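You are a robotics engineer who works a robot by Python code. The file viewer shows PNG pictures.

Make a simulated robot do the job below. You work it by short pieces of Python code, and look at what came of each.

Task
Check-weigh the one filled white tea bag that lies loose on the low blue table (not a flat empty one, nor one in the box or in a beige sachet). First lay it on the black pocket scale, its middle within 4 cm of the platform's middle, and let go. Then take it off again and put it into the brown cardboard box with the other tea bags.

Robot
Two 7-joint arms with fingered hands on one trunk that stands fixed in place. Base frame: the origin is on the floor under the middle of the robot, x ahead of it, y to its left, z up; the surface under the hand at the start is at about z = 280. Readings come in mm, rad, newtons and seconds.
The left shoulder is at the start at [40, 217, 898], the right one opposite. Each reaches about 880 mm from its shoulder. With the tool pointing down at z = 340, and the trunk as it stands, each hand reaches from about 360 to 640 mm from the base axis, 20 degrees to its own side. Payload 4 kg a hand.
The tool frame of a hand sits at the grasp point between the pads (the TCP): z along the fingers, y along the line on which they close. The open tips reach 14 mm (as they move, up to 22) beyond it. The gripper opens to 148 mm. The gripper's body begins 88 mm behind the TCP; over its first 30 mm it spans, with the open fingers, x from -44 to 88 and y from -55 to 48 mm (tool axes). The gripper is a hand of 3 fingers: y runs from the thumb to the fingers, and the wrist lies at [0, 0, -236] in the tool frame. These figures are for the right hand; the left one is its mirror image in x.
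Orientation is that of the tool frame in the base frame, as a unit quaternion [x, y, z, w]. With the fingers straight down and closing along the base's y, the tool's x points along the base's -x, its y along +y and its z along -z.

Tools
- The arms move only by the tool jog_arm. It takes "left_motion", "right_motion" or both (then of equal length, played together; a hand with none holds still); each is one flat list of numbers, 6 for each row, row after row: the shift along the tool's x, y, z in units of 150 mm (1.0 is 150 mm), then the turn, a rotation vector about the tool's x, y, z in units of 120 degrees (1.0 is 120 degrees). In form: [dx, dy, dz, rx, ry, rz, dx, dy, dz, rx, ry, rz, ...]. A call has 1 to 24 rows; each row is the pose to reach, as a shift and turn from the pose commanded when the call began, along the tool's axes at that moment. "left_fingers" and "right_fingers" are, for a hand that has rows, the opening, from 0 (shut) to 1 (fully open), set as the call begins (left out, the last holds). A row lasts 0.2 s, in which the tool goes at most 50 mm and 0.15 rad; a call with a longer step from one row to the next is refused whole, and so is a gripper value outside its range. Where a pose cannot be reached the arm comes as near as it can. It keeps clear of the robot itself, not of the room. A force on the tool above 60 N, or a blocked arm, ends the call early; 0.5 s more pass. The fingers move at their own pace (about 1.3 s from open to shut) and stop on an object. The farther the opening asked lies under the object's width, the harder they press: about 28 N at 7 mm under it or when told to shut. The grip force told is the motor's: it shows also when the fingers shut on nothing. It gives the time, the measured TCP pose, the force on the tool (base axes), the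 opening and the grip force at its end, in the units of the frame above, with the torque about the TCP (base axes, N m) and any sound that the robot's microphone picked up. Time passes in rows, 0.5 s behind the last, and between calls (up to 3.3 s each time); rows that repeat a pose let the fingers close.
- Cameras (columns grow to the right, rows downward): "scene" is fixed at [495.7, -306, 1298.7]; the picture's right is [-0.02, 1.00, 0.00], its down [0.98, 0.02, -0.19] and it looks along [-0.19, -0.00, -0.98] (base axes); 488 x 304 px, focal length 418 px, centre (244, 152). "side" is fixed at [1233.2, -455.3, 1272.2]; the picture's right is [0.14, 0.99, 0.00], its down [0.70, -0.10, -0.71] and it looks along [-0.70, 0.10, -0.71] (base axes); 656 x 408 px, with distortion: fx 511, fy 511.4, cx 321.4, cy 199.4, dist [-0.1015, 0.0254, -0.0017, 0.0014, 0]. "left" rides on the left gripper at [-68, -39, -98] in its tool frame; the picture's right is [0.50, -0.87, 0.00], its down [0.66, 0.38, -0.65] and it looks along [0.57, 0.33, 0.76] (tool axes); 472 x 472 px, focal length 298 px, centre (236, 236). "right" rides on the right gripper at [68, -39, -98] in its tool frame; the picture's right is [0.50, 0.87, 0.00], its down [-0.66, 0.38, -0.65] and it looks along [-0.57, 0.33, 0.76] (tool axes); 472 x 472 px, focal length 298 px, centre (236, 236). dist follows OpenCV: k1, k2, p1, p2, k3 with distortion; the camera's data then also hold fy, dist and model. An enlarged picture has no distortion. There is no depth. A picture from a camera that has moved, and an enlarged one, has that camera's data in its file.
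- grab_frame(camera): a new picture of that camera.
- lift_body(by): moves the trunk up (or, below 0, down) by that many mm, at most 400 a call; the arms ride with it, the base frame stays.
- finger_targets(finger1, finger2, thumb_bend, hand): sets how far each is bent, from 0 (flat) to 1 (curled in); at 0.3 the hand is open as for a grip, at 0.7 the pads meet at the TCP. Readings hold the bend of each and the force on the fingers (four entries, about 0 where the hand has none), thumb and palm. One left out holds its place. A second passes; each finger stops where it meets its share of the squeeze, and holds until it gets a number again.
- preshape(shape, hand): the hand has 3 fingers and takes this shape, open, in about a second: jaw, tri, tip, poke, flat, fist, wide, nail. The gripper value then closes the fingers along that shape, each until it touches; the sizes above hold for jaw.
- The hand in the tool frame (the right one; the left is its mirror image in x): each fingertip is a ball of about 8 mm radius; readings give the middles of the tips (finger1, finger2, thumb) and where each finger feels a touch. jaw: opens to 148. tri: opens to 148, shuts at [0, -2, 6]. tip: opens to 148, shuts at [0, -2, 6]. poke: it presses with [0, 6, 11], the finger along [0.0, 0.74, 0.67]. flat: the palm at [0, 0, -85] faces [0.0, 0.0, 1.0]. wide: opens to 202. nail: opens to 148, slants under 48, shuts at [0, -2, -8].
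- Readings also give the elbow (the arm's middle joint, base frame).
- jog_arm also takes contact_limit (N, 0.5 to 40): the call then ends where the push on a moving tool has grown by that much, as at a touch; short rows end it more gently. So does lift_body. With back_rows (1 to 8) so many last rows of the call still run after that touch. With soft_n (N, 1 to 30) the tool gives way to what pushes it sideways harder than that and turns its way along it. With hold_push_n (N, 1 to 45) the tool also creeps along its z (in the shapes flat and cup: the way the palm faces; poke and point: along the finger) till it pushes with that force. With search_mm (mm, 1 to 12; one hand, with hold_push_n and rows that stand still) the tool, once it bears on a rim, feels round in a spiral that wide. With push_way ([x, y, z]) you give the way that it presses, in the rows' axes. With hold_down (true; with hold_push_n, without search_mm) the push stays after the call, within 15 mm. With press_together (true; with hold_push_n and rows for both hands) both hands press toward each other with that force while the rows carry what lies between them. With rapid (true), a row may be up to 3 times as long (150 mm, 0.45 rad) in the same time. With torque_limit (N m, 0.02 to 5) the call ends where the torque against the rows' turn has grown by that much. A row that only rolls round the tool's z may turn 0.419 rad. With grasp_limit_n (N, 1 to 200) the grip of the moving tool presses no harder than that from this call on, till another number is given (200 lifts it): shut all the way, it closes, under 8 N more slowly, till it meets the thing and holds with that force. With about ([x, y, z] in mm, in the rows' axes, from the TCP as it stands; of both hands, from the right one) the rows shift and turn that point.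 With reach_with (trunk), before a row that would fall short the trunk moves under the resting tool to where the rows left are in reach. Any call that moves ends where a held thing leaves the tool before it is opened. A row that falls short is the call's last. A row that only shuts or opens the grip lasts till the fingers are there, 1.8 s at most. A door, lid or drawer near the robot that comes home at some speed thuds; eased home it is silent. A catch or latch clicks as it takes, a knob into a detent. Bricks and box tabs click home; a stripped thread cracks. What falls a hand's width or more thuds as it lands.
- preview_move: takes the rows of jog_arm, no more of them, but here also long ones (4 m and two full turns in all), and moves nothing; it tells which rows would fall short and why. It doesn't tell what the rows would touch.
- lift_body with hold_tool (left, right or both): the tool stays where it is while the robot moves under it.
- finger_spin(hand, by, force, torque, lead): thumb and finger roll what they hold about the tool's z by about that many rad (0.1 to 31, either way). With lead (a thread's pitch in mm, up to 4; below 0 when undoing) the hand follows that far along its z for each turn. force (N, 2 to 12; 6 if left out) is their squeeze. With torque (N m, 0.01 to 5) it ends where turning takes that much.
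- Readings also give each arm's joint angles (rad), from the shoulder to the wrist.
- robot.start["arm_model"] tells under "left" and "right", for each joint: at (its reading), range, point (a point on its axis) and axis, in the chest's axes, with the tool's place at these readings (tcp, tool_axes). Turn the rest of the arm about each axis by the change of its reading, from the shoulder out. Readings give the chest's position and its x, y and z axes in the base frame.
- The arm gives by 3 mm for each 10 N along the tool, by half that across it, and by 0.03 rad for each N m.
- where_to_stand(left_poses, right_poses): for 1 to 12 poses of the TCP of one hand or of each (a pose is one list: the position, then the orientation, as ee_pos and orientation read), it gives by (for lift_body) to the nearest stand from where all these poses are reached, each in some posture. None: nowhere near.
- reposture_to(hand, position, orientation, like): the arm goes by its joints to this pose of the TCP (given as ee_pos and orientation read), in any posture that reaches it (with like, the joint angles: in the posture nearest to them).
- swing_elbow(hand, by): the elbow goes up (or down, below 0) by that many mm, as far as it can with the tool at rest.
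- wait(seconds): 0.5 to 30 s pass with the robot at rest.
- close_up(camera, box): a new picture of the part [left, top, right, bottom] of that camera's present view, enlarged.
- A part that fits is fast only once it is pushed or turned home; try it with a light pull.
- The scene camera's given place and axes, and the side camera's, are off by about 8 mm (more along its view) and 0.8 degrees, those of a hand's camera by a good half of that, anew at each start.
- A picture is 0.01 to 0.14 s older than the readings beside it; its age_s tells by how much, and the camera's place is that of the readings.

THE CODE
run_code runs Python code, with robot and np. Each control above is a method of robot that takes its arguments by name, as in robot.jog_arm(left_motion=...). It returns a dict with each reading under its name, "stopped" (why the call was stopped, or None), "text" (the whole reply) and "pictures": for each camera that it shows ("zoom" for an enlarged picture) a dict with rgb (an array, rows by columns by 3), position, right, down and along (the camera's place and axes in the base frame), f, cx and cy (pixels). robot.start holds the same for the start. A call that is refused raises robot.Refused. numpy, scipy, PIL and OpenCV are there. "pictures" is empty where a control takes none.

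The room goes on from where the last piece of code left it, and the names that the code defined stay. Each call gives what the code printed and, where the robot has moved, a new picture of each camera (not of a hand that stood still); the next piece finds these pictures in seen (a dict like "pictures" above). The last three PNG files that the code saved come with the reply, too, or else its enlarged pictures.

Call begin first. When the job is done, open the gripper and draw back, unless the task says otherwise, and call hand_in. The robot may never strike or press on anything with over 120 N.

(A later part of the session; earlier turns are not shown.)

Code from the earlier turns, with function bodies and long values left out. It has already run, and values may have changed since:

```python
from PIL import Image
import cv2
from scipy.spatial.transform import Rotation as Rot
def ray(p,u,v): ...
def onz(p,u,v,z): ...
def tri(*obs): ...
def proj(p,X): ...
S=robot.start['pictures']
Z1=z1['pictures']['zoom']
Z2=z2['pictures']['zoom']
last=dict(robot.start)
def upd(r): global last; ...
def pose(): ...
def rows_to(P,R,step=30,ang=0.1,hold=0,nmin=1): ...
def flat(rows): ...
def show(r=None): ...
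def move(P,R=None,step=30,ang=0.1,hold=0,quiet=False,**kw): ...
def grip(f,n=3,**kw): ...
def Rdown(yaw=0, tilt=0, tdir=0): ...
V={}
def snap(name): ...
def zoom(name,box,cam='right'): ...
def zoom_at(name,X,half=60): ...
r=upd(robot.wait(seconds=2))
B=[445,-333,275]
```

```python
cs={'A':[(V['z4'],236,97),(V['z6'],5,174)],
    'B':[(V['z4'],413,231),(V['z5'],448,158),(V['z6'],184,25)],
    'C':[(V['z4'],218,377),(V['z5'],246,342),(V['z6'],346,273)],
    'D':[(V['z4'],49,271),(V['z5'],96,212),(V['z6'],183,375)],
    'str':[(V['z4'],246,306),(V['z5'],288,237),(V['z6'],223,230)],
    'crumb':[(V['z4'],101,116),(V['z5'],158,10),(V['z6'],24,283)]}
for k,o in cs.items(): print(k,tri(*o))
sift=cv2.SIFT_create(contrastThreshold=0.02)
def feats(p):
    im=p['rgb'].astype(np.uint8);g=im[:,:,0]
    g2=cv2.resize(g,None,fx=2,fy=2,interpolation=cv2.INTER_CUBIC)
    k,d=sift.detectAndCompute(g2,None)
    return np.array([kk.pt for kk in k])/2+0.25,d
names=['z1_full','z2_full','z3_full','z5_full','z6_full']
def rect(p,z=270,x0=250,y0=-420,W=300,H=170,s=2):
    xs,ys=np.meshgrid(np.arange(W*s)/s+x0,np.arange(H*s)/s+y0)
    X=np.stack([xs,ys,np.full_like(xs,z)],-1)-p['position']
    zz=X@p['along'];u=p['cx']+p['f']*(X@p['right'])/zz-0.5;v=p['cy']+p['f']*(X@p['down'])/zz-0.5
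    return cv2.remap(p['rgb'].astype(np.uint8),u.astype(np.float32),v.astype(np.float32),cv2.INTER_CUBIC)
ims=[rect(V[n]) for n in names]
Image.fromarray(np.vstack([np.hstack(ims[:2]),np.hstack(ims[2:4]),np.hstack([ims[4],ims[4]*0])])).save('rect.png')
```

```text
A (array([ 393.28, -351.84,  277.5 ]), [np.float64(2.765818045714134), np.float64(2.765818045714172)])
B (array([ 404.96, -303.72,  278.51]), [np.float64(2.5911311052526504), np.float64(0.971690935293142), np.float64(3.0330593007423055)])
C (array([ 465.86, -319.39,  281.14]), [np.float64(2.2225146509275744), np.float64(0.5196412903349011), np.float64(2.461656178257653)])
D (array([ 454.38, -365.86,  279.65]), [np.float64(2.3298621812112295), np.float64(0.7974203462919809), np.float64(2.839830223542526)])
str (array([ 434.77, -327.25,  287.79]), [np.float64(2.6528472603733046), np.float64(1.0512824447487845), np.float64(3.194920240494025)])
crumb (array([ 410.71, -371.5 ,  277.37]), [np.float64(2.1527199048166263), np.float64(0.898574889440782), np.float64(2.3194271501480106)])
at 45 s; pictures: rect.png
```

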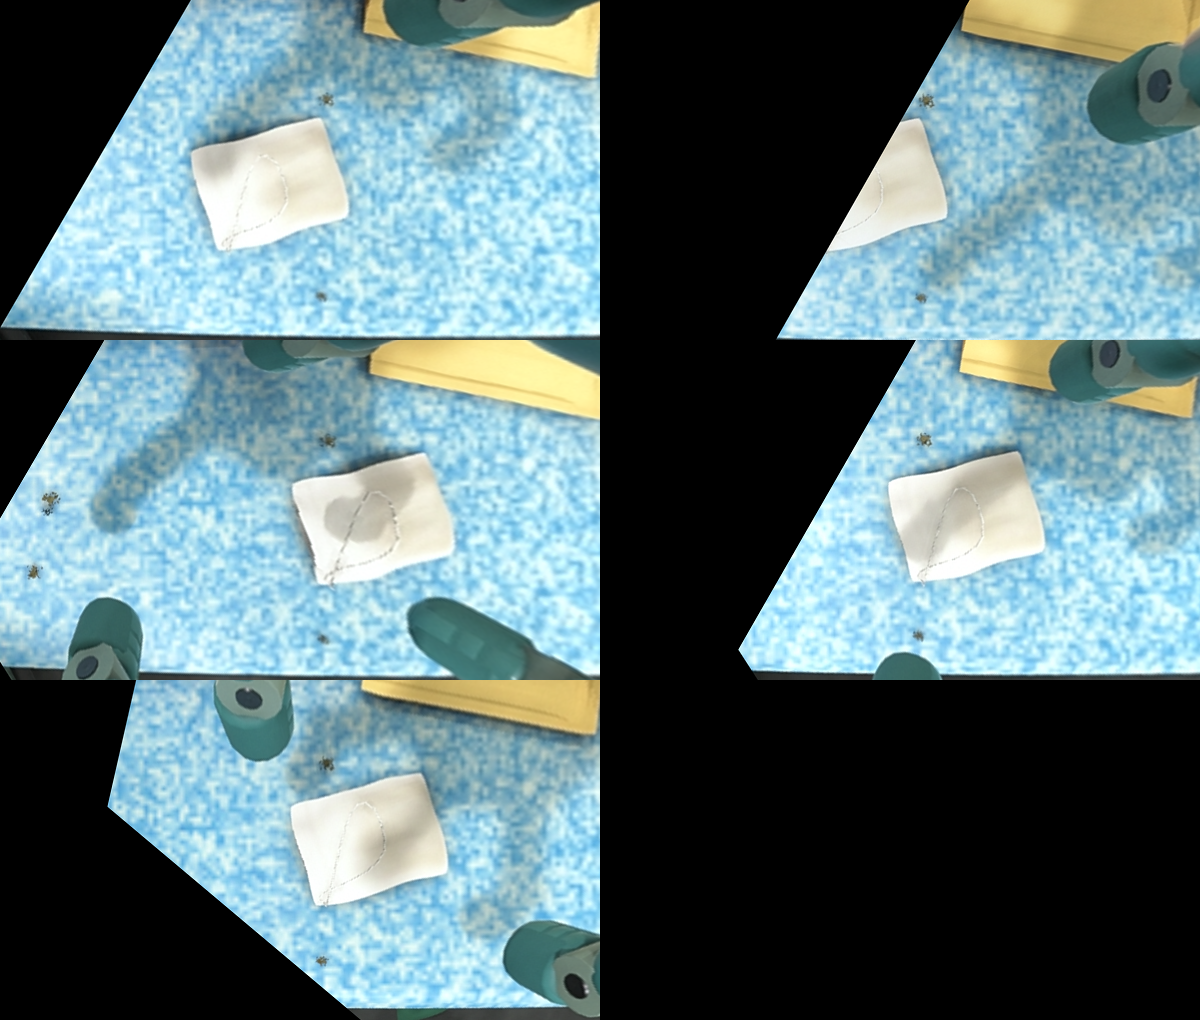

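```python
move([420,-335,380],Rdown(-40,18,-35),ang=0.14);snap('c1')
move([420,-335,380],Rdown(20,15,150),ang=0.14);snap('c2')
move([420,-335,380],Rdown(70,0,0),ang=0.14);snap('c3')
move([420,-335,380],Rdown(0,0,0),ang=0.14);snap('c4')
names=['z1_full','z2_full','z3_full','z5_full','z6_full','c1','c2','c3','c4']
from scipy.optimize import least_squares
def corr(p,x):
    M=np.stack([p['right'],p['down'],p['along']],1)
    M2=M@Rot.from_rotvec(x[3:6]).as_matrix()
    q=dict(p);q['position']=p['position']+M@x[:3];q['right'],q['down'],q['along']=M2.T
    return q
def match(x,zt):
    ims=[rect(corr(V[n],x),z=zt) for n in names]
    def ok(im):
        im=im.astype(int);return (im[...,2]>im[...,0]+8)&(im[...,2]>150)&(im[...,2]>=im[...,1]-12)
    oks=[cv2.blur(ok(i).astype(np.float32),(40,40)) for i in ims]
    gs=[cv2.GaussianBlur(i[...,0].astype(np.float32),(0,0),1)-cv2.GaussianBlur(i[...,0].astype(np.float32),(0,0),8) for i in ims]
    obs=[]
    for i in range(len(names)):
        for j in range(i+1,len(names)):
            for cy in range(50,300,40):
                for cx in range(50,560,40):
                    if oks[i][cy,cx]<0.93 or oks[j][cy,cx]<0.8: continue
                    T=gs[i][cy-20:cy+21,cx-20:cx+21];Sx=gs[j][cy-48:cy+49,cx-48:cx+49]
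                    m=cv2.matchTemplate(Sx,T,cv2.TM_CCOEFF_NORMED);_,mx,_,(a,b)=cv2.minMaxLoc(m)
                    if mx<0.7: continue
                    X1=[250+cx/2,-420+cy/2,zt];X2=[250+(cx+a-28)/2,-420+(cy+b-28)/2,zt]
                    obs.append((i,j,proj(corr(V[names[i]],x),X1),proj(corr(V[names[j]],x),X2)))
    return obs
x=np.zeros(6);zt=272
for it in range(2):
    obs=match(x,zt)
    def res(v):
        C=[corr(V[n],v[:6]) for n in names]
        return np.concatenate([(onz(C[i],*a,v[6])-onz(C[j],*b,v[6]))[:2] for i,j,a,b in obs]+[v[:3]/5,v[3:6]/0.008])
    s=least_squares(res,np.r_[x,zt],loss='soft_l1',x_scale=[1,1,1,.003,.003,.003,1]);x=s.x[:6];zt=s.x[6]
    print(len(obs),x[:3],np.degrees(x[3:]),zt,np.sqrt(np.mean(s.fun**2)),np.median(abs(s.fun)))
CAL=x.copy()
for k,o in cs.items(): print(k,tri(*[(corr(p,CAL),u,v) for p,u,v in o]))
```

```text
t 46.3 stop None pos [420.8, -336.0, 381.5] q [0.336, 0.929, -0.039, 0.151] F [-0.3, 0.8, -0.1] w 103.1 g 0.0 ff [0.0, 0.0, 0.1, 0.1, 0.1, 0.0] tips [[52.3, 29.6, 5.6], [-52.2, 30.2, 6.5], [0.3, -60.1, 5.9]] elb [177.6, -494.0, 639.2]
t 48.6 stop None pos [418.9, -335.6, 379.0] q [-0.169, 0.977, 0.086, -0.102] F [-0.3, 0.5, -0.4] w 103.1 g 0.2 ff [0.1, 0.0, 0.0, 0.0, 0.1, 0.0] tips [[52.3, 29.6, 5.6], [-52.2, 30.2, 6.5], [0.3, -60.1, 5.9]] elb [231.6, -479.0, 658.6]
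t 50.6 stop None pos [421.0, -334.4, 380.3] q [-0.574, 0.819, -0.004, 0.0] F [0.3, 0.0, 0.3] w 103.1 g 0.1 ff [0.0, 0.0, 0.1, 0.1, 0.0, 0.0] tips [[52.3, 29.6, 5.6], [-52.2, 30.2, 6.5], [0.3, -60.1, 5.9]] elb [201.2, -490.3, 654.1]
t 53.2 stop None pos [418.3, -333.6, 379.7] q [0.0, 1.0, -0.001, -0.002] F [0.8, -0.4, 0.9] w 103.1 g 0.1 ff [0.0, 0.0, 0.0, 0.0, 0.0, 0.1] tips [[52.3, 29.6, 5.6], [-52.2, 30.2, 6.5], [0.3, -60.1, 5.9]] elb [200.6, -493.8, 655.6]
905 [ -2.97   4.72 -11.75] [0.29 0.15 0.05] 282.66122275387033 0.7393080022205231 0.455290272479175
998 [ -2.79   4.64 -11.77] [0.27 0.12 0.02] 282.70131485361384 0.8540277977589694 0.49273479696549316
A (array([ 390.34, -353.7 ,  284.66]), [np.float64(0.09695324654491287), np.float64(0.09695324654491248)])
B (array([ 402.76, -304.82,  284.37]), [np.float64(0.16924111211747464), np.float64(0.2436029445127808), np.float64(0.2608272346742796)])
C (array([ 466.02, -320.96,  286.05]), [np.float64(0.3902885774859505), np.float64(0.47481800340342256), np.float64(0.43740383755044154)])
D (array([ 453.75, -369.05,  285.21]), [np.float64(0.2596797818900761), np.float64(0.32263614972970295), np.float64(0.07695928272305912)])
str (array([ 433.63, -329.17,  293.51]), [np.float64(0.15377922991927678), np.float64(0.006109831337222106), np.float64(0.14800559055574028)])
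crumb (array([ 408.52, -374.76,  283.6 ]), [np.float64(0.3433634205191487), np.float64(0.7412523676440939), np.float64(0.9782831249723491)])
at 53 s; pictures: scene, right, side
```

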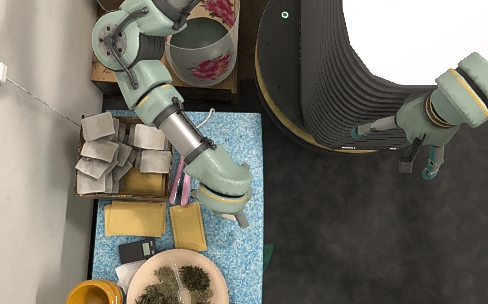

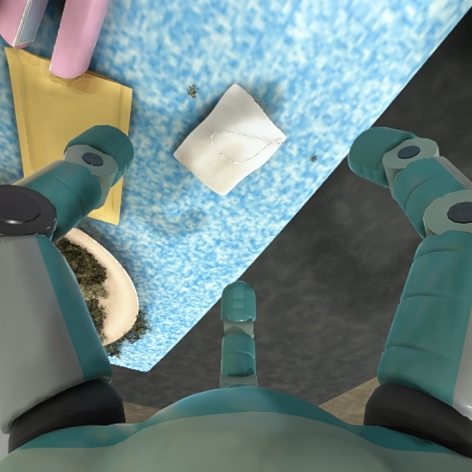

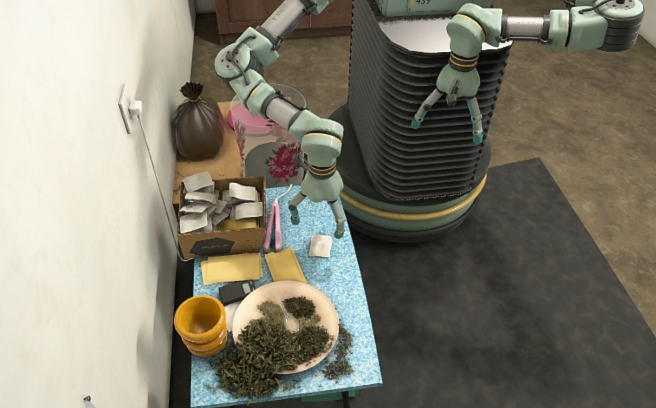

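```python
def C(n): return corr(V[n],CAL)
def zoom_at(name,X,half=60):
    p=snap(name+'_full');u,v=proj(corr(p,CAL),X)
    u=int(np.clip(u,half,472-half));v=int(np.clip(v,half,472-half))
    return zoom(name,[u-half,v-half,u+half,v+half])
move([430,-380,460],Rdown(0,10,-35))
SC=[550,-570,298]
move([515,-530,450],Rdown(0,15,-35));zoom_at('s1',SC,100)
move([520,-520,430],Rdown(-70,15,-35),ang=0.14);zoom_at('s2',SC,100)
Image.fromarray(np.hstack([V['s1_full']['rgb'],V['s2_full']['rgb']]).astype(np.uint8)).save('a.png')
Image.fromarray(np.hstack([V['s1']['rgb'],V['s2']['rgb']]).astype(np.uint8)).save('b.png')
```

```text
t 54.5 stop None pos [431.2, -380.3, 457.8] q [0.0, 0.996, -0.048, 0.073] F [-0.4, 0.0, 0.7] w 103.1 g 0.2 ff [0.1, 0.1, 0.0, 0.1, 0.0, 0.1] tips [[52.3, 29.6, 5.6], [-52.2, 30.2, 6.5], [0.3, -60.1, 5.9]] elb [178.1, -527.9, 701.6]
t 56.3 stop None pos [513.5, -530.8, 452.7] q [-0.001, 0.992, -0.073, 0.105] F [0.6, -0.7, 0.2] w 103.1 g 0.1 ff [0.0, 0.1, 0.0, 0.1, 0.0, 0.0] tips [[52.3, 29.6, 5.6], [-52.2, 30.2, 6.5], [0.3, -60.1, 5.9]] elb [193.5, -521.0, 701.0]
t 58.8 stop None pos [521.2, -520.9, 428.8] q [0.57, 0.811, 0.0, 0.134] F [0.6, -0.8, -0.4] w 103.1 g 0.1 ff [0.0, 0.1, 0.1, 0.0, 0.0, 0.1] tips [[52.3, 29.6, 5.6], [-52.2, 30.2, 6.5], [0.3, -60.1, 5.9]] elb [200.2, -509.1, 684.8]
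at 59 s; pictures: scene, right, side, a.png, b.png
```

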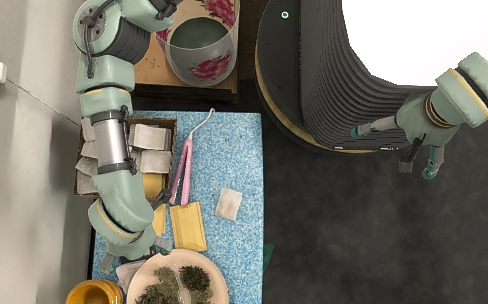

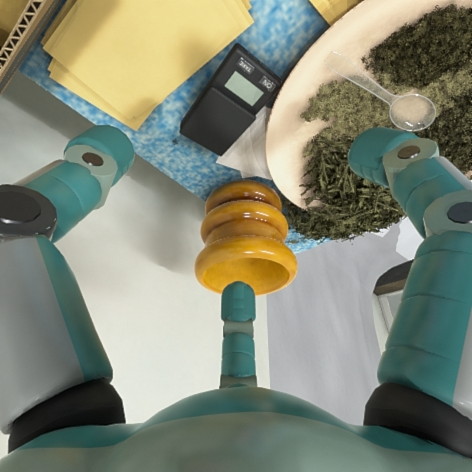

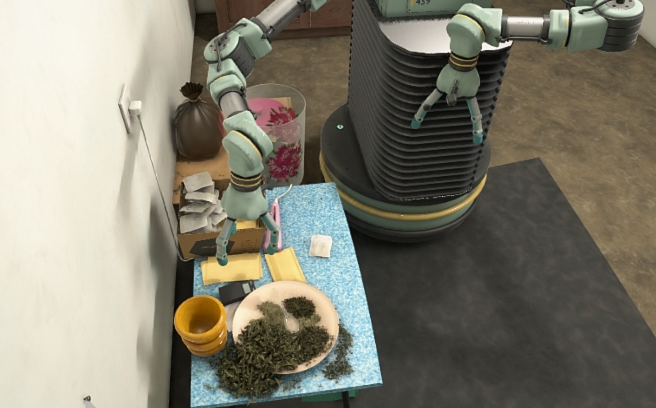

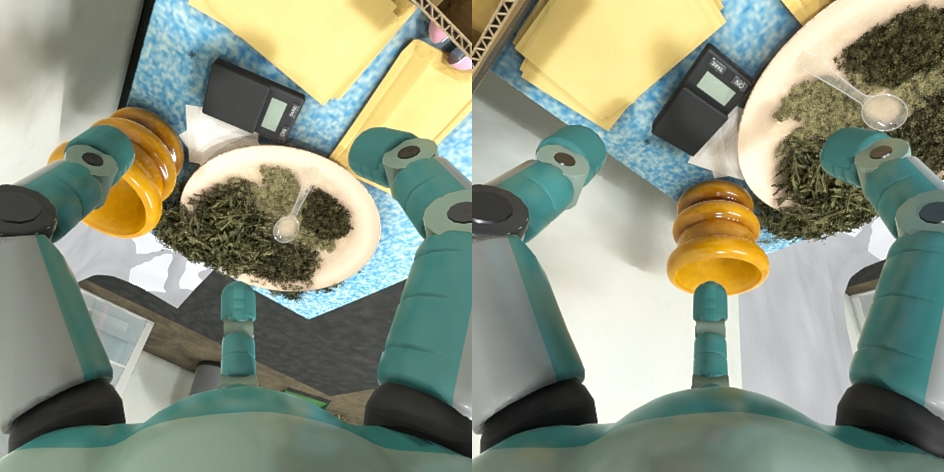

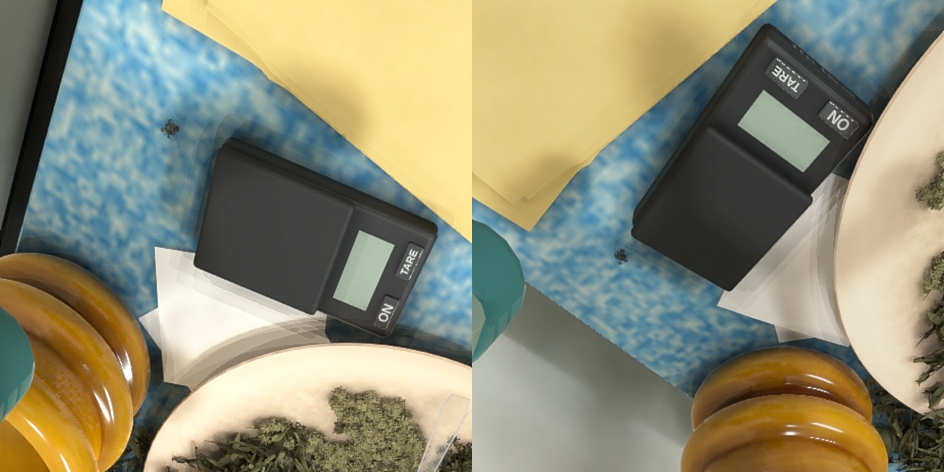

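```python
def T(*o): 
    X,e=tri(*[(C(n),u,v) for n,u,v in o]);return X,np.round(e,1)
print('disp',T(('s1',359,230),('s2',738-472,125)),T(('s1',394,244),('s2',764-472,90)),T(('s1',366,309),('s2',830-472,141)),T(('s1',333,298),('s2',803-472,172)))
print('plat',T(('s1',219,150),('s2',633-472,230)),T(('s1',352,208),('s2',709-472,128)),T(('s1',315,312),('s2',811-472,199)),T(('s1',194,266),('s2',727-472,290)))
print('crumb',T(('s1',171,128),('s2',621-472,256)))
print('btn',T(('s1',411,260),('s2',787-472,77)),T(('s1',388,312),('s2',838-472,119)))
for n in('s1','s2'):
    im=(V[n]['rgb']/255.)**0.5*255
    Image.fromarray(im.astype(np.uint8)).resize((944,944),Image.BICUBIC).save(n+'.png')
```

```text
disp (array([ 524.24, -533.18,  300.43]), array([0.5, 0.5])) (array([ 521.38, -520.35,  300.12]), array([0.5, 0.5])) (array([ 546.72, -514.54,  300.68]), array([0.6, 0.6])) (array([ 549.65, -527.23,  301.45]), array([0.2, 0.2]))
plat (array([ 529.33, -587.01,  299.63]), array([0.1, 0.1])) (array([ 518.26, -539.53,  303.18]), array([0.2, 0.2])) (array([ 557.22, -530.11,  304.38]), array([0.6, 0.6])) (array([ 567.9 , -577.21,  304.98]), array([0.2, 0.2]))
crumb (array([ 538.21, -606.07,  288.63]), array([0.5, 0.5]))
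btn (array([ 522.05, -512.39,  301.67]), array([0.8, 0.8])) (array([ 541.24, -507.81,  303.61]), array([0.5, 0.5]))
at 59 s; pictures: s1.png, s2.png
```

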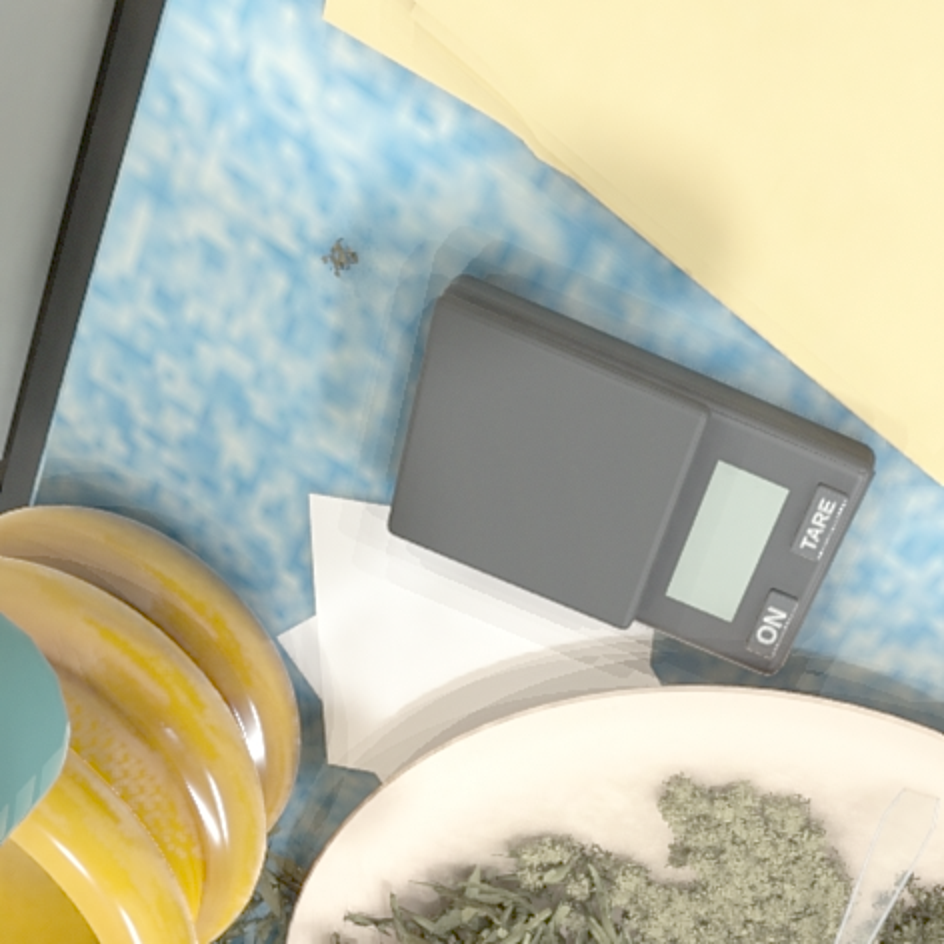

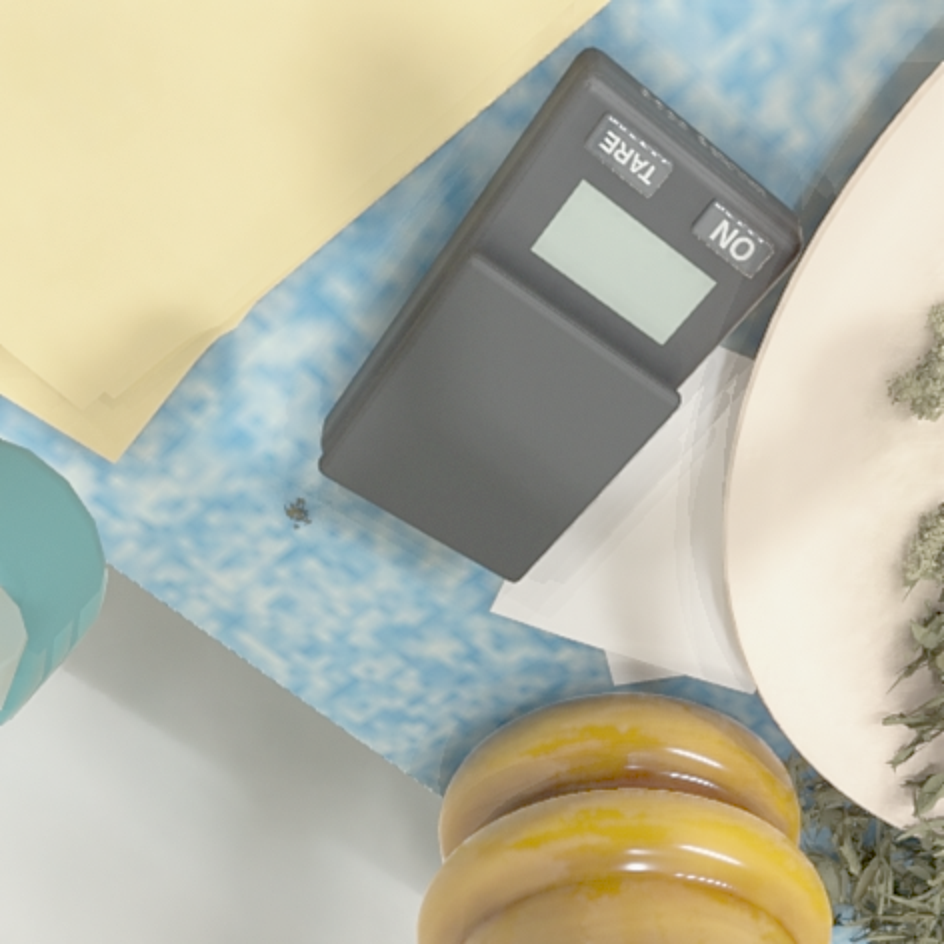

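```python
rim1=[(145,470),(150,445),(165,417),(190,391),(230,367),(280,351),(330,344),(380,344),(430,351),(471,365)]
rim2=[(471,31),(440,70),(410,110),(389,150),(373,195),(364,245),(365,290),(375,335),(400,378),(450,411)]
f1=[(380,225),(372,203),(350,177),(373,258)]
def rres(v):
    o=[np.linalg.norm(onz(C('s1'),u,w,v[2])[:2]-v[:2])-v[3] for u,w in rim1]
    o+=[np.linalg.norm(onz(C('s2'),u,w,v[2])[:2]-v[:2])-v[3] for u,w in rim2]
    o+=[np.linalg.norm(onz(C('s1_full'),u,w,v[2])[:2]-v[:2])-v[3] for u,w in f1]
    return o
s=least_squares(rres,[650,-450,305,115]);print('plate',s.x,np.round(s.fun,1));PL=s.x
PC=np.array([543.1,-558.5])
d=PL[:2]-PC;print('gap',np.linalg.norm(d)-PL[3],np.degrees(np.arctan2(d[1],d[0])))
print('cup top',tri((Z1,73,300),(Z2,160,300)))
print([onz(S['side'],u,v,385) for u,v in [(200,316),(175,316),(225,316),(200,296)]])
print([onz(C('s2_full'),u,v,z) for u,v,z in [(246,272,385),(246,272,370),(246,272,400),(246,205,290)]])
for off in (0,6):
  for t in (0,2,4,5,6,7,8):
    P=np.r_[PC+off*np.array([-.83,.56]),312]
    rows=rows_to(P,Rdown(13,t,-35),step=100,ang=1)
    print(off,t,robot.preview_move(right_motion=flat(rows))['text'].split('\n')[0][:110])
# top view at platform height
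im=rect(C('s1_full'),z=303,x0=450,y0=-680,W=250,H=220,s=3);Image.fromarray(im).save('top.png')
```

```text
plate [ 647.91 -445.77  309.81  113.64] [-1.5 -0.1  0.5  0.7  0.4 -0.   0.   0.6  1.3  1.  -0.2 -0.3  0.5  0.5
  0.2 -0.2 -0.6  0.   1.  -1.  -0.3 -2.  -2.7  2.3]
gap 40.2875660029308 47.084402878951636
cup top (array([ 646.12, -624.31,  372.44]), [np.float64(0.10600358355378815), np.float64(0.1060035835538134)])
[array([ 649.25, -621.7 ,  385.  ]), array([ 642.97, -672.54,  385.  ]), array([ 655.64, -571.19,  385.  ]), array([ 600.21, -622.71,  385.  ])]
[array([ 635.19, -605.59,  385.  ]), array([ 658.57, -623.3 ,  370.  ]), array([ 611.81, -587.89,  400.  ]), array([ 650.61, -612.6 ,  290.  ])]
0 0 right hand would fall short: row 2 (row 2: the arm is stretched; short by 24.0 mm and 0.262 rad; no clear post
0 2 right hand would fall short: row 2 (row 2: the arm is stretched; short by 18.0 mm and 0.192 rad; no clear post
0 4 right hand would fall short: row 2 (row 2: the arm is stretched; short by 11.0 mm and 0.122 rad; no clear post
0 5 right hand would fall short: row 2 (row 2: the arm is stretched; short by 8.0 mm and 0.087 rad; no clear postu
0 6 right hand would fall short: row 2 (row 2: the arm is stretched; short by 5.0 mm and 0.035 rad; no clear postu
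0 7 every row is in reach
0 8 every row is in reach
6 0 right hand would fall short: row 2 (row 2: the arm is stretched; short by 19.0 mm and 0.209 rad; no clear post
6 2 right hand would fall short: row 2 (row 2: the arm is stretched; short by 13.0 mm and 0.14 rad; no clear postu
6 4 right hand would fall short: row 2 (row 2: the arm is stretched; short by 6.0 mm and 0.07 rad; no clear postur
6 5 every row is in reach
6 6 every row is in reach
6 7 every row is in reach
6 8 every row is in reach
at 59 s; pictures: scene, side, top.png
```

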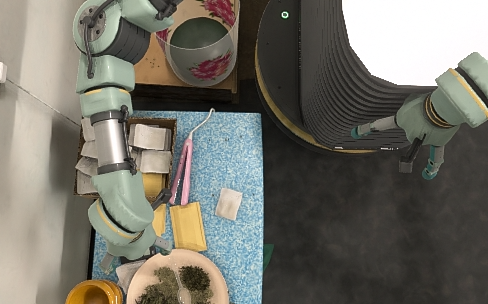

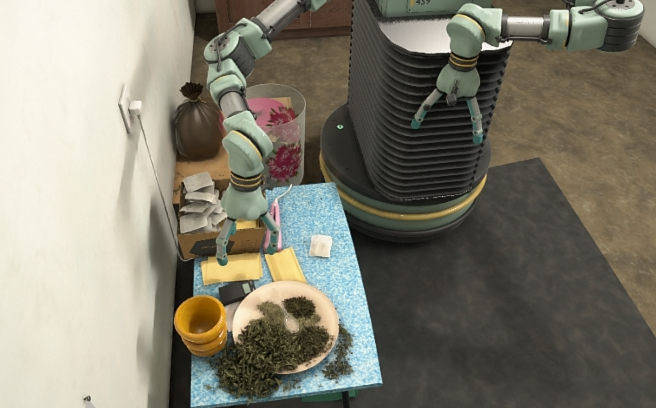

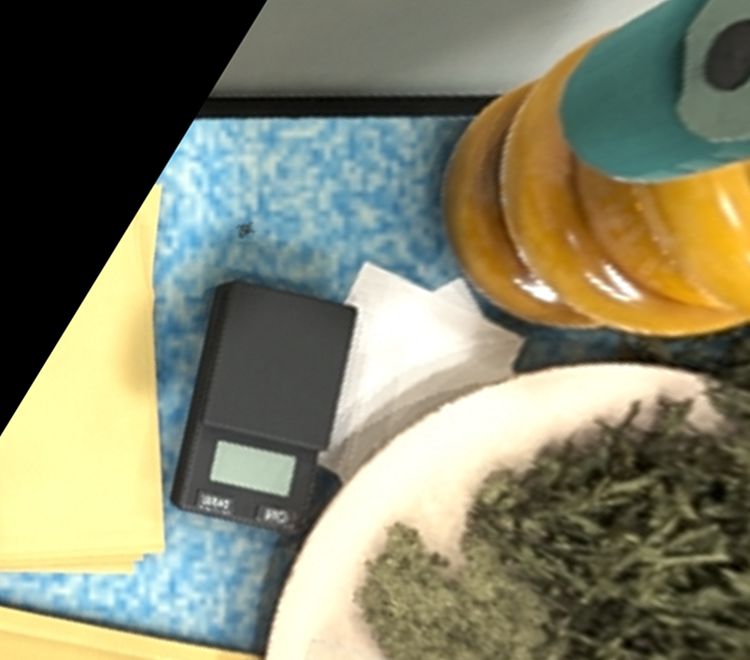

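```python
move([420,-520,470],Rdown(-70,5,-35));snap('x1')
move([370,-520,470],Rdown(0,0,-35),ang=0.14);snap('x2')
move([340,-560,470],Rdown(0,0,-35),ang=0.14);snap('x3')
move([380,-500,470],Rdown(70,0,-35),ang=0.14);snap('x4')
Image.fromarray(np.vstack([np.hstack([V['x1']['rgb'],V['x2']['rgb']]),np.hstack([V['x3']['rgb'],V['x4']['rgb']])]).astype(np.uint8)).save('a.png')
```

```text
t 60.3 stop None pos [420.2, -520.3, 468.8] q [0.572, 0.819, -0.001, 0.044] F [0.3, 0.0, -0.2] w 103.1 g 0.0 ff [0.0, 0.0, 0.0, 0.0, 0.0, 0.0] tips [[52.3, 29.6, 5.6], [-52.2, 30.2, 6.5], [0.3, -60.1, 5.9]] elb [137.2, -556.9, 738.9]
t 63.1 stop None pos [369.1, -518.8, 470.3] q [0.001, 1.0, 0.001, -0.001] F [-0.2, -0.8, -0.3] w 103.1 g 0.1 ff [0.0, 0.0, 0.0, 0.0, 0.0, 0.0] tips [[52.3, 29.6, 5.6], [-52.2, 30.2, 6.5], [0.3, -60.1, 5.9]] elb [105.4, -566.3, 759.5]
t 63.9 stop None pos [339.6, -560.4, 470.7] q [0.001, 1.0, 0.001, -0.001] F [1.2, 0.7, 0.0] w 103.1 g 0.1 ff [0.0, 0.1, 0.0, 0.0, 0.0, 0.0] tips [[52.3, 29.6, 5.6], [-52.2, 30.2, 6.5], [0.3, -60.1, 5.9]] elb [83.3, -580.6, 793.3]
t 66.2 stop None pos [380.1, -499.9, 471.1] q [-0.575, 0.818, -0.004, 0.001] F [0.9, 0.8, -0.3] w 103.1 g 0.0 ff [0.1, 0.1, 0.0, 0.0, 0.1, 0.1] tips [[52.3, 29.6, 5.6], [-52.2, 30.2, 6.5], [0.3, -60.1, 5.9]] elb [114.6, -563.7, 743.6]
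at 66 s; pictures: scene, right, side, a.png
```

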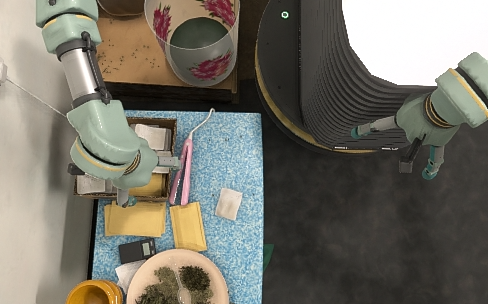

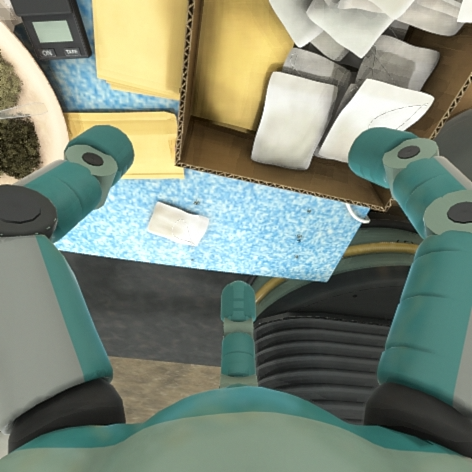

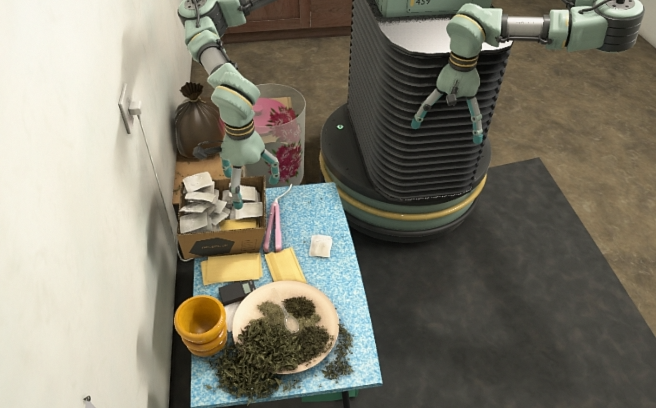

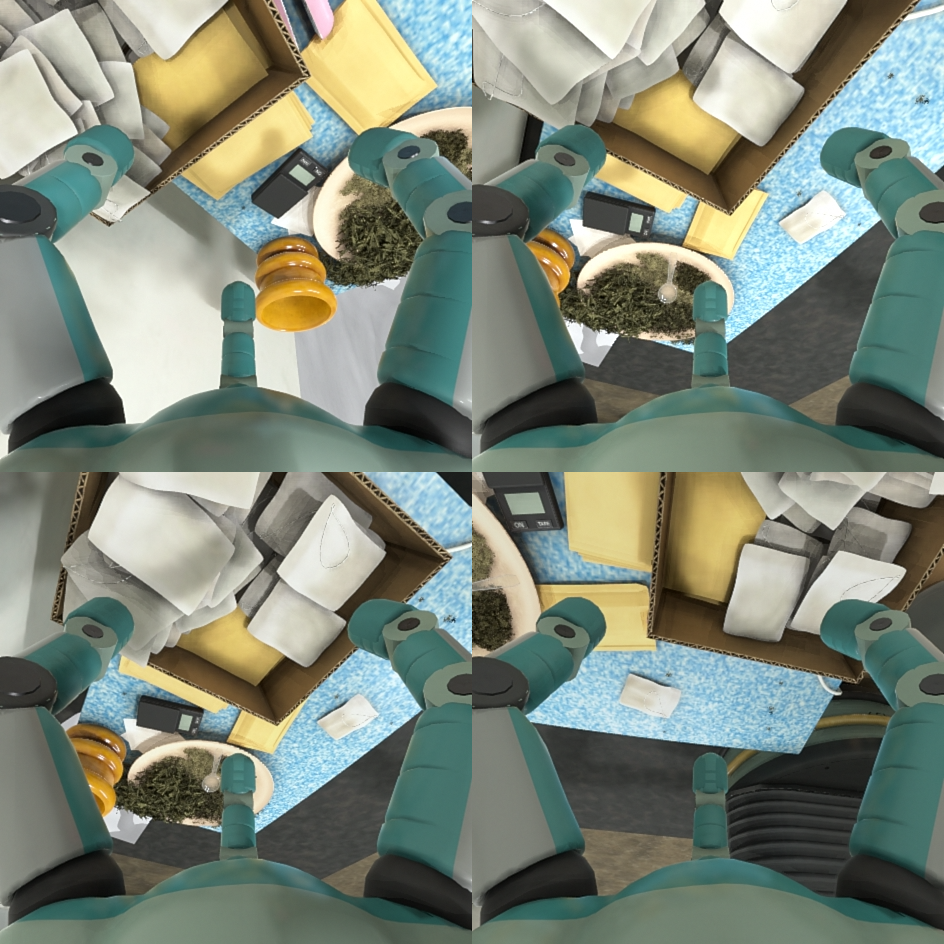

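```python
print('rim FL',T(('x1',309,77),('x2',729-472,213),('x3',277,724-472),('x4',648-472,637-472)))
print('rim BL',T(('x3',451,558-472),('x4',860-472,682-472)))
print('rim FR',T(('x1',109,225),('x3',52,620-472)))
print('bag1',T(('x2',692-472,99),('x3',246,629-472),('x4',743-472,545-472)),T(('x2',762-472,147),('x3',309,668-472),('x4',722-472,632-472)),T(('x2',805-472,92),('x3',347,623-472),('x4',779-472,642-472)))
print('bag2',T(('x3',331,494-472),('x4',907-472,571-472)),T(('x3',276,571-472),('x4',837-472,551-472)))
print('sachet',T(('x1',269,75),('x2',711-472,173),('x4',665-472,590-472)))
move([410,-400,460],Rdown(76))
BC=np.array([428.2,-337.1]);
Rg=Rdown(76);yv=Rg.apply([0,1,0]);print(yv)
G=BC-3.5*yv[:2]
move([*G,335],Rg,right_fingers=0.52)
snap('g0');print(last['right_joint angles'])
zoom('sd3',[270,170,370,270],cam='side')
```

```text
rim FL (array([ 425.64, -467.74,  368.64]), array([0.8, 0.9, 0.6, 1.4]))
rim BL (array([ 245.3 , -458.99,  373.21]), array([0.1, 0.1]))
rim FR (array([ 419.44, -675.23,  368.45]), array([0.9, 0.9]))
bag1 (array([ 365.41, -537.99,  340.93]), array([0.4, 0.8, 1.2])) (array([ 367.08, -471.35,  348.37]), array([0.9, 0.9, 0.2])) (array([ 317.16, -470.82,  348.24]), array([1.1, 0.8, 0.3]))
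bag2 (array([ 257.95, -547.2 ,  370.74]), array([0.6, 0.6])) (array([ 308.46, -549.97,  368.71]), array([0.7, 0.7]))
sachet (array([ 419.51, -490.71,  328.96]), array([2. , 1.7, 0.4]))
t 67.7 stop None pos [411.0, -399.4, 460.6] q [-0.615, 0.789, 0.001, -0.003] F [0.6, -0.4, 0.1] w 103.1 g 0.1 ff [0.1, 0.0, 0.1, 0.1, 0.1, 0.1] tips [[52.3, 29.6, 5.6], [-52.2, 30.2, 6.5], [0.3, -60.1, 5.9]] elb [166.1, -531.1, 694.2]
[-0.97  0.24  0.  ]
t 69.1 stop None pos [430.2, -334.9, 334.9] q [-0.615, 0.788, 0.0, 0.0] F [0.0, 0.2, 0.2] w 76.1 g 0.2 ff [0.1, 0.1, 0.0, 0.0, 0.0, 0.0] tips [[39.8, 23.1, 5.7], [-40.6, 22.6, 6.3], [0.2, -45.6, 6.1]] elb [191.3, -462.3, 608.2]
[0.513, 0.798, -0.81, 1.614, 1.475, -1.799, -1.765]
at 69 s; pictures: scene, right, side, 138_zoom.png
```

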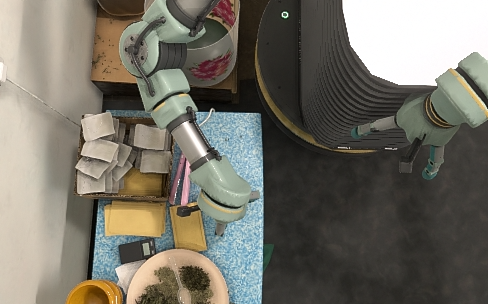

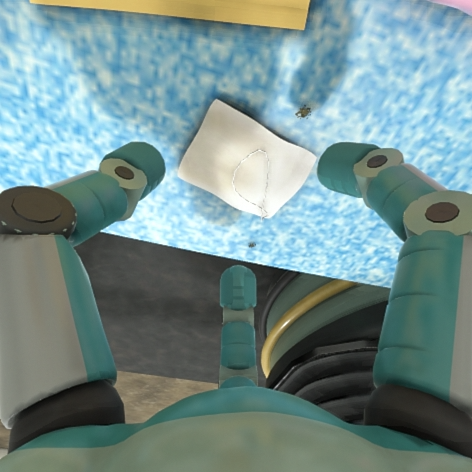

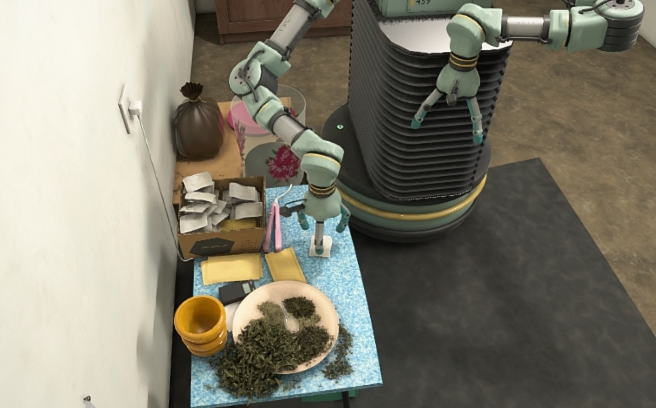

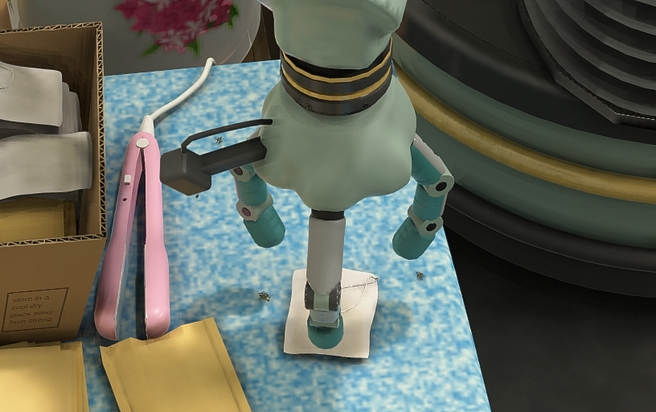

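```python
print('bucket rim',tri((S['scene'],192,15),(S['side'],268,104)))
for z in (400,450,500): print(z,onz(S['side'],268,104,z),onz(S['side'],231,104,z),onz(S['side'],305,104,z), onz(S['scene'],145,15,z), onz(S['scene'],240,15,z))
cor=np.array([onz(C('g0'),u,v,285) for u,v in [(216,98),(316,155),(268,219),(177,171)]]);print(cor,cor.mean(0))
move([*G,312],Rg)
move([*G,290],Rg,step=3,contact_limit=2.5)
snap('g1');zoom('sd3',[280,200,360,270],cam='side')
```

```text
bucket rim (array([  23.09, -435.31,  450.87]), [np.float64(2.8621714360065553), np.float64(2.8621714360063404)])
400 [ -53.47 -436.95  400.  ] [ -69.88 -547.06  400.  ] [ -37.64 -327.47  400.  ] [  -1.66 -550.17  400.  ] [  -7.04 -327.61  400.  ]
450 [  20.29 -438.01  450.  ] [   4.82 -541.8   450.  ] [  35.21 -334.8   450.  ] [  26.02 -536.58  450.  ] [  20.93 -326.41  450.  ]
500 [  94.05 -439.06  500.  ] [  79.52 -536.54  500.  ] [ 108.07 -342.13  500.  ] [  53.69 -523.    500.  ] [  48.9  -325.21  500.  ]
[[ 455.38 -367.94  285.  ]
 [ 393.32 -353.73  285.  ]
 [ 404.04 -303.02  285.  ]
 [ 468.12 -321.9   285.  ]] [ 430.22 -336.65  285.  ]
t 69.8 stop None pos [432.9, -337.7, 313.6] q [-0.615, 0.788, 0.0, 0.001] F [-0.3, 0.9, -0.6] w 76.2 g 0.1 ff [0.0, 0.0, 0.0, 0.0, 0.1, 0.0] tips [[39.8, 23.1, 5.7], [-40.6, 22.6, 6.3], [0.2, -45.6, 6.1]] elb [192.3, -454.7, 598.3]
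t 71.9 stop stopped in row 8 (right hand): the force on the tool changed by as much as was asked; the commanded pose now lies on the row's line, as far along as the tool got pos [431.1, -341.5, 296.5] q [-0.615, 0.788, 0.0, 0.001] F [0.1, -0.3, 0.6] w 76.2 g 0.0 ff [0.4, 0.1, 0.0, 0.0, 0.1, 0.1] tips [[39.8, 23.1, 5.7], [-41.3, 22.6, 6.3], [0.2, -45.6, 6.1]] elb [184.1, -452.5, 591.7]
at 72 s; pictures: scene, right, side, 143_zoom.png
```

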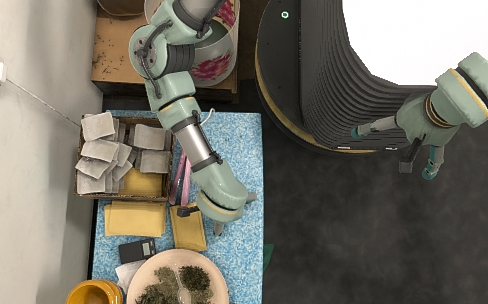

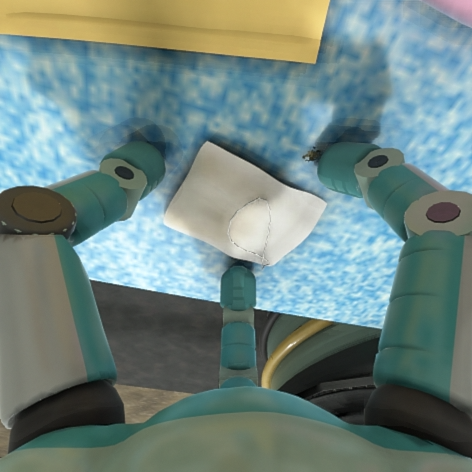

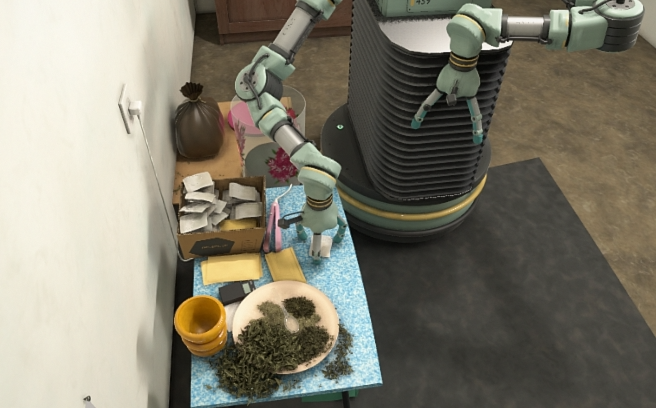

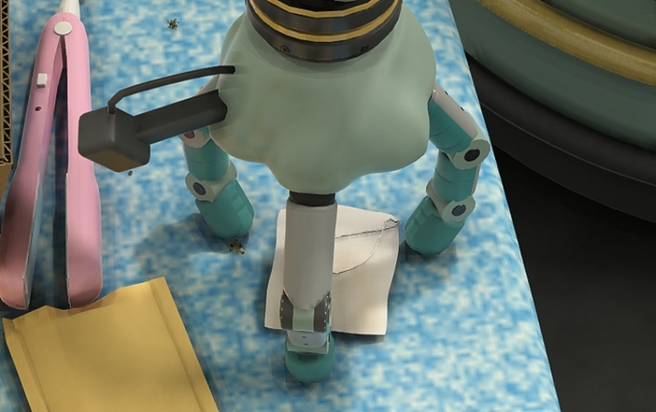

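```python
def rel(d,n=1,hold=0,rv=(0,0,0),**kw):
    p0,R0=pose();dd=R0.inv().apply(np.array(d,float));r_=R0.inv().apply(np.radians(rv))
    rows=[list(dd*(i+1)/n/150)+list(r_*(i+1)/n/np.radians(120)) for i in range(n)]
    rows+=[rows[-1]]*hold
    r=upd(robot.jog_arm(right_motion=flat(rows),**kw));show();return r
rel([1,3,1],n=2)
r=grip(0.25,n=8,grasp_limit_n=4)
print(r['text'])
snap('g2');zoom('sd3',[280,200,360,270],cam='side');zoom('g2z',[120,100,360,340])
```

```text
t 72.9 stop None pos [432.6, -336.9, 297.1] q [-0.615, 0.788, 0.0, 0.001] F [0.5, 0.0, 0.1] w 76.4 g 0.1 ff [0.0, 0.0, 0.0, 0.0, 0.0, 0.0] tips [[39.8, 23.1, 5.7], [-41.3, 22.6, 6.3], [0.2, -45.6, 6.1]] elb [189.6, -448.8, 589.0]
t 75.8 stop None pos [432.7, -336.9, 297.1] q [-0.615, 0.788, 0.0, 0.001] F [-0.7, -0.6, 0.7] w 32.7 g 0.0 ff [0.0, 0.1, 0.0, 0.0, 0.1, 0.0] tips [[20.0, 11.9, 4.9], [-21.1, 13.1, 4.4], [0.2, -23.0, 4.3]] elb [189.6, -448.8, 589.0]
time_s: 75.8
left_ee_pos: [310.5, -12.5, 551.1]
left_orientation: [0.0, 1.0, 0.002, 0.0]
left_ft_force: [0.2, -0.4, 1.0]
left_mean force: [0.21, -0.03, -0.03]
left_moment: [0.0, 0.0, -0.01]
left_width: 147.7
left_grasp_force: 0.1
left_shape: jaw
left_bend: [0.3, 0.3, 0.3]
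left_finger forces: [0.1, 0.0, 0.1, 0.0, 0.0, 0.1]
left_fingertips: [[-71.0, 41.3, 5.9], [71.3, 41.2, 6.7], [0.2, -82.4, 5.8]]
left_joint angles: [1.56, 0.171, -1.744, 2.166, 1.997, -1.721, -2.183]
left_elbow: [408.5, 249.4, 824.7]
right_ee_pos: [432.7, -336.9, 297.1]
right_orientation: [-0.615, 0.788, 0.0, 0.001]
right_ft_force: [-0.7, -0.6, 0.7]
right_mean force: [0.03, -0.1, 0.13]
right_moment: [-0.01, 0.01, 0.0]
right_width: 32.7
right_grasp_force: 0.0
right_shape: jaw
right_bend: [0.62, 0.62, 0.61]
right_finger forces: [0.0, 0.1, 0.0, 0.0, 0.1, 0.0]
right_fingertips: [[20.0, 11.9, 4.9], [-21.1, 13.1, 4.4], [0.2, -23.0, 4.3]]
right_joint angles: [0.48, 0.75, -0.81, 1.501, 1.382, -1.691, -1.873]
right_elbow: [189.6, -448.8, 589.0]
right joints allow a turn about the tool's z of: [5.411, -1.047]
trunk travel left (down, up): [-3.0, 502.0]
chest position: [-6.8, -1.5, 835.0]
chest axes: [[1.0, 0.0, 0.0076], [0.0, 1.0, 0.0009], [-0.0076, -0.0009, 1.0]]
at 77 s; pictures: scene, right, side, 148_zoom.png, 149_zoom.png
```

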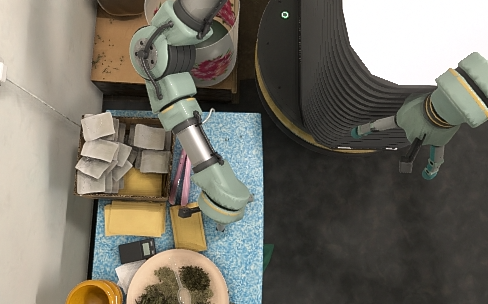

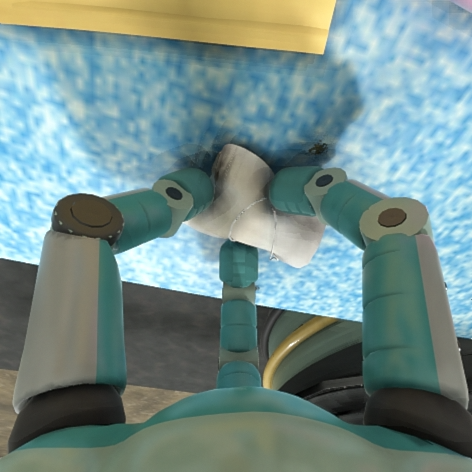

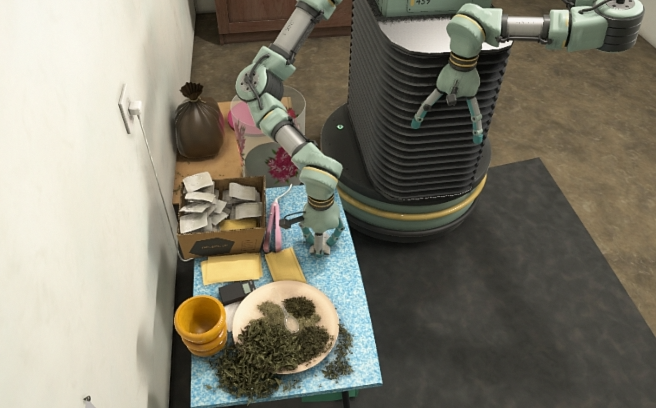

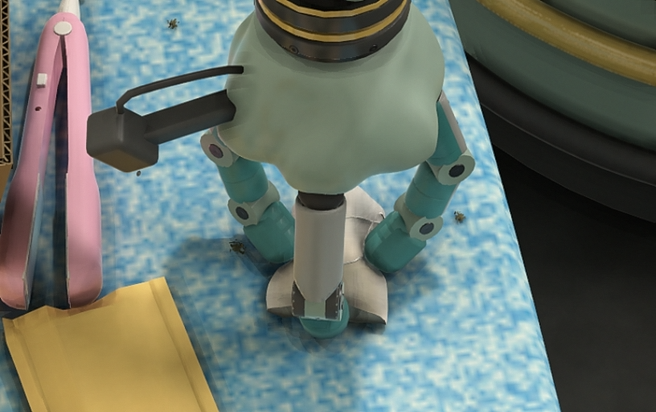

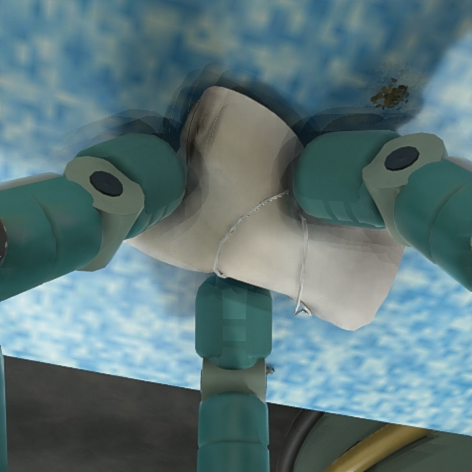

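```python
rel([0,0,25],n=6)
snap('g3');zoom('sd3',[280,200,360,270],cam='side');zoom('g2z',[120,100,360,340])
```

```text
t 78.2 stop stopped in row 5 (right hand): the held thing left the tool; the commanded pose is now the measured one pos [433.4, -337.1, 309.6] q [-0.615, 0.788, 0.0, 0.001] F [0.5, -0.4, 0.1] w 35.2 g 0.0 ff [0.0, 0.0, 0.0, 0.1, 0.0, 0.0] tips [[22.2, 12.5, 6.7], [-23.3, 13.0, 5.5], [0.1, -26.0, 5.8]] elb [190.6, -455.8, 597.6]
at 78 s; pictures: scene, right, side, 153_zoom.png, 154_zoom.png
```

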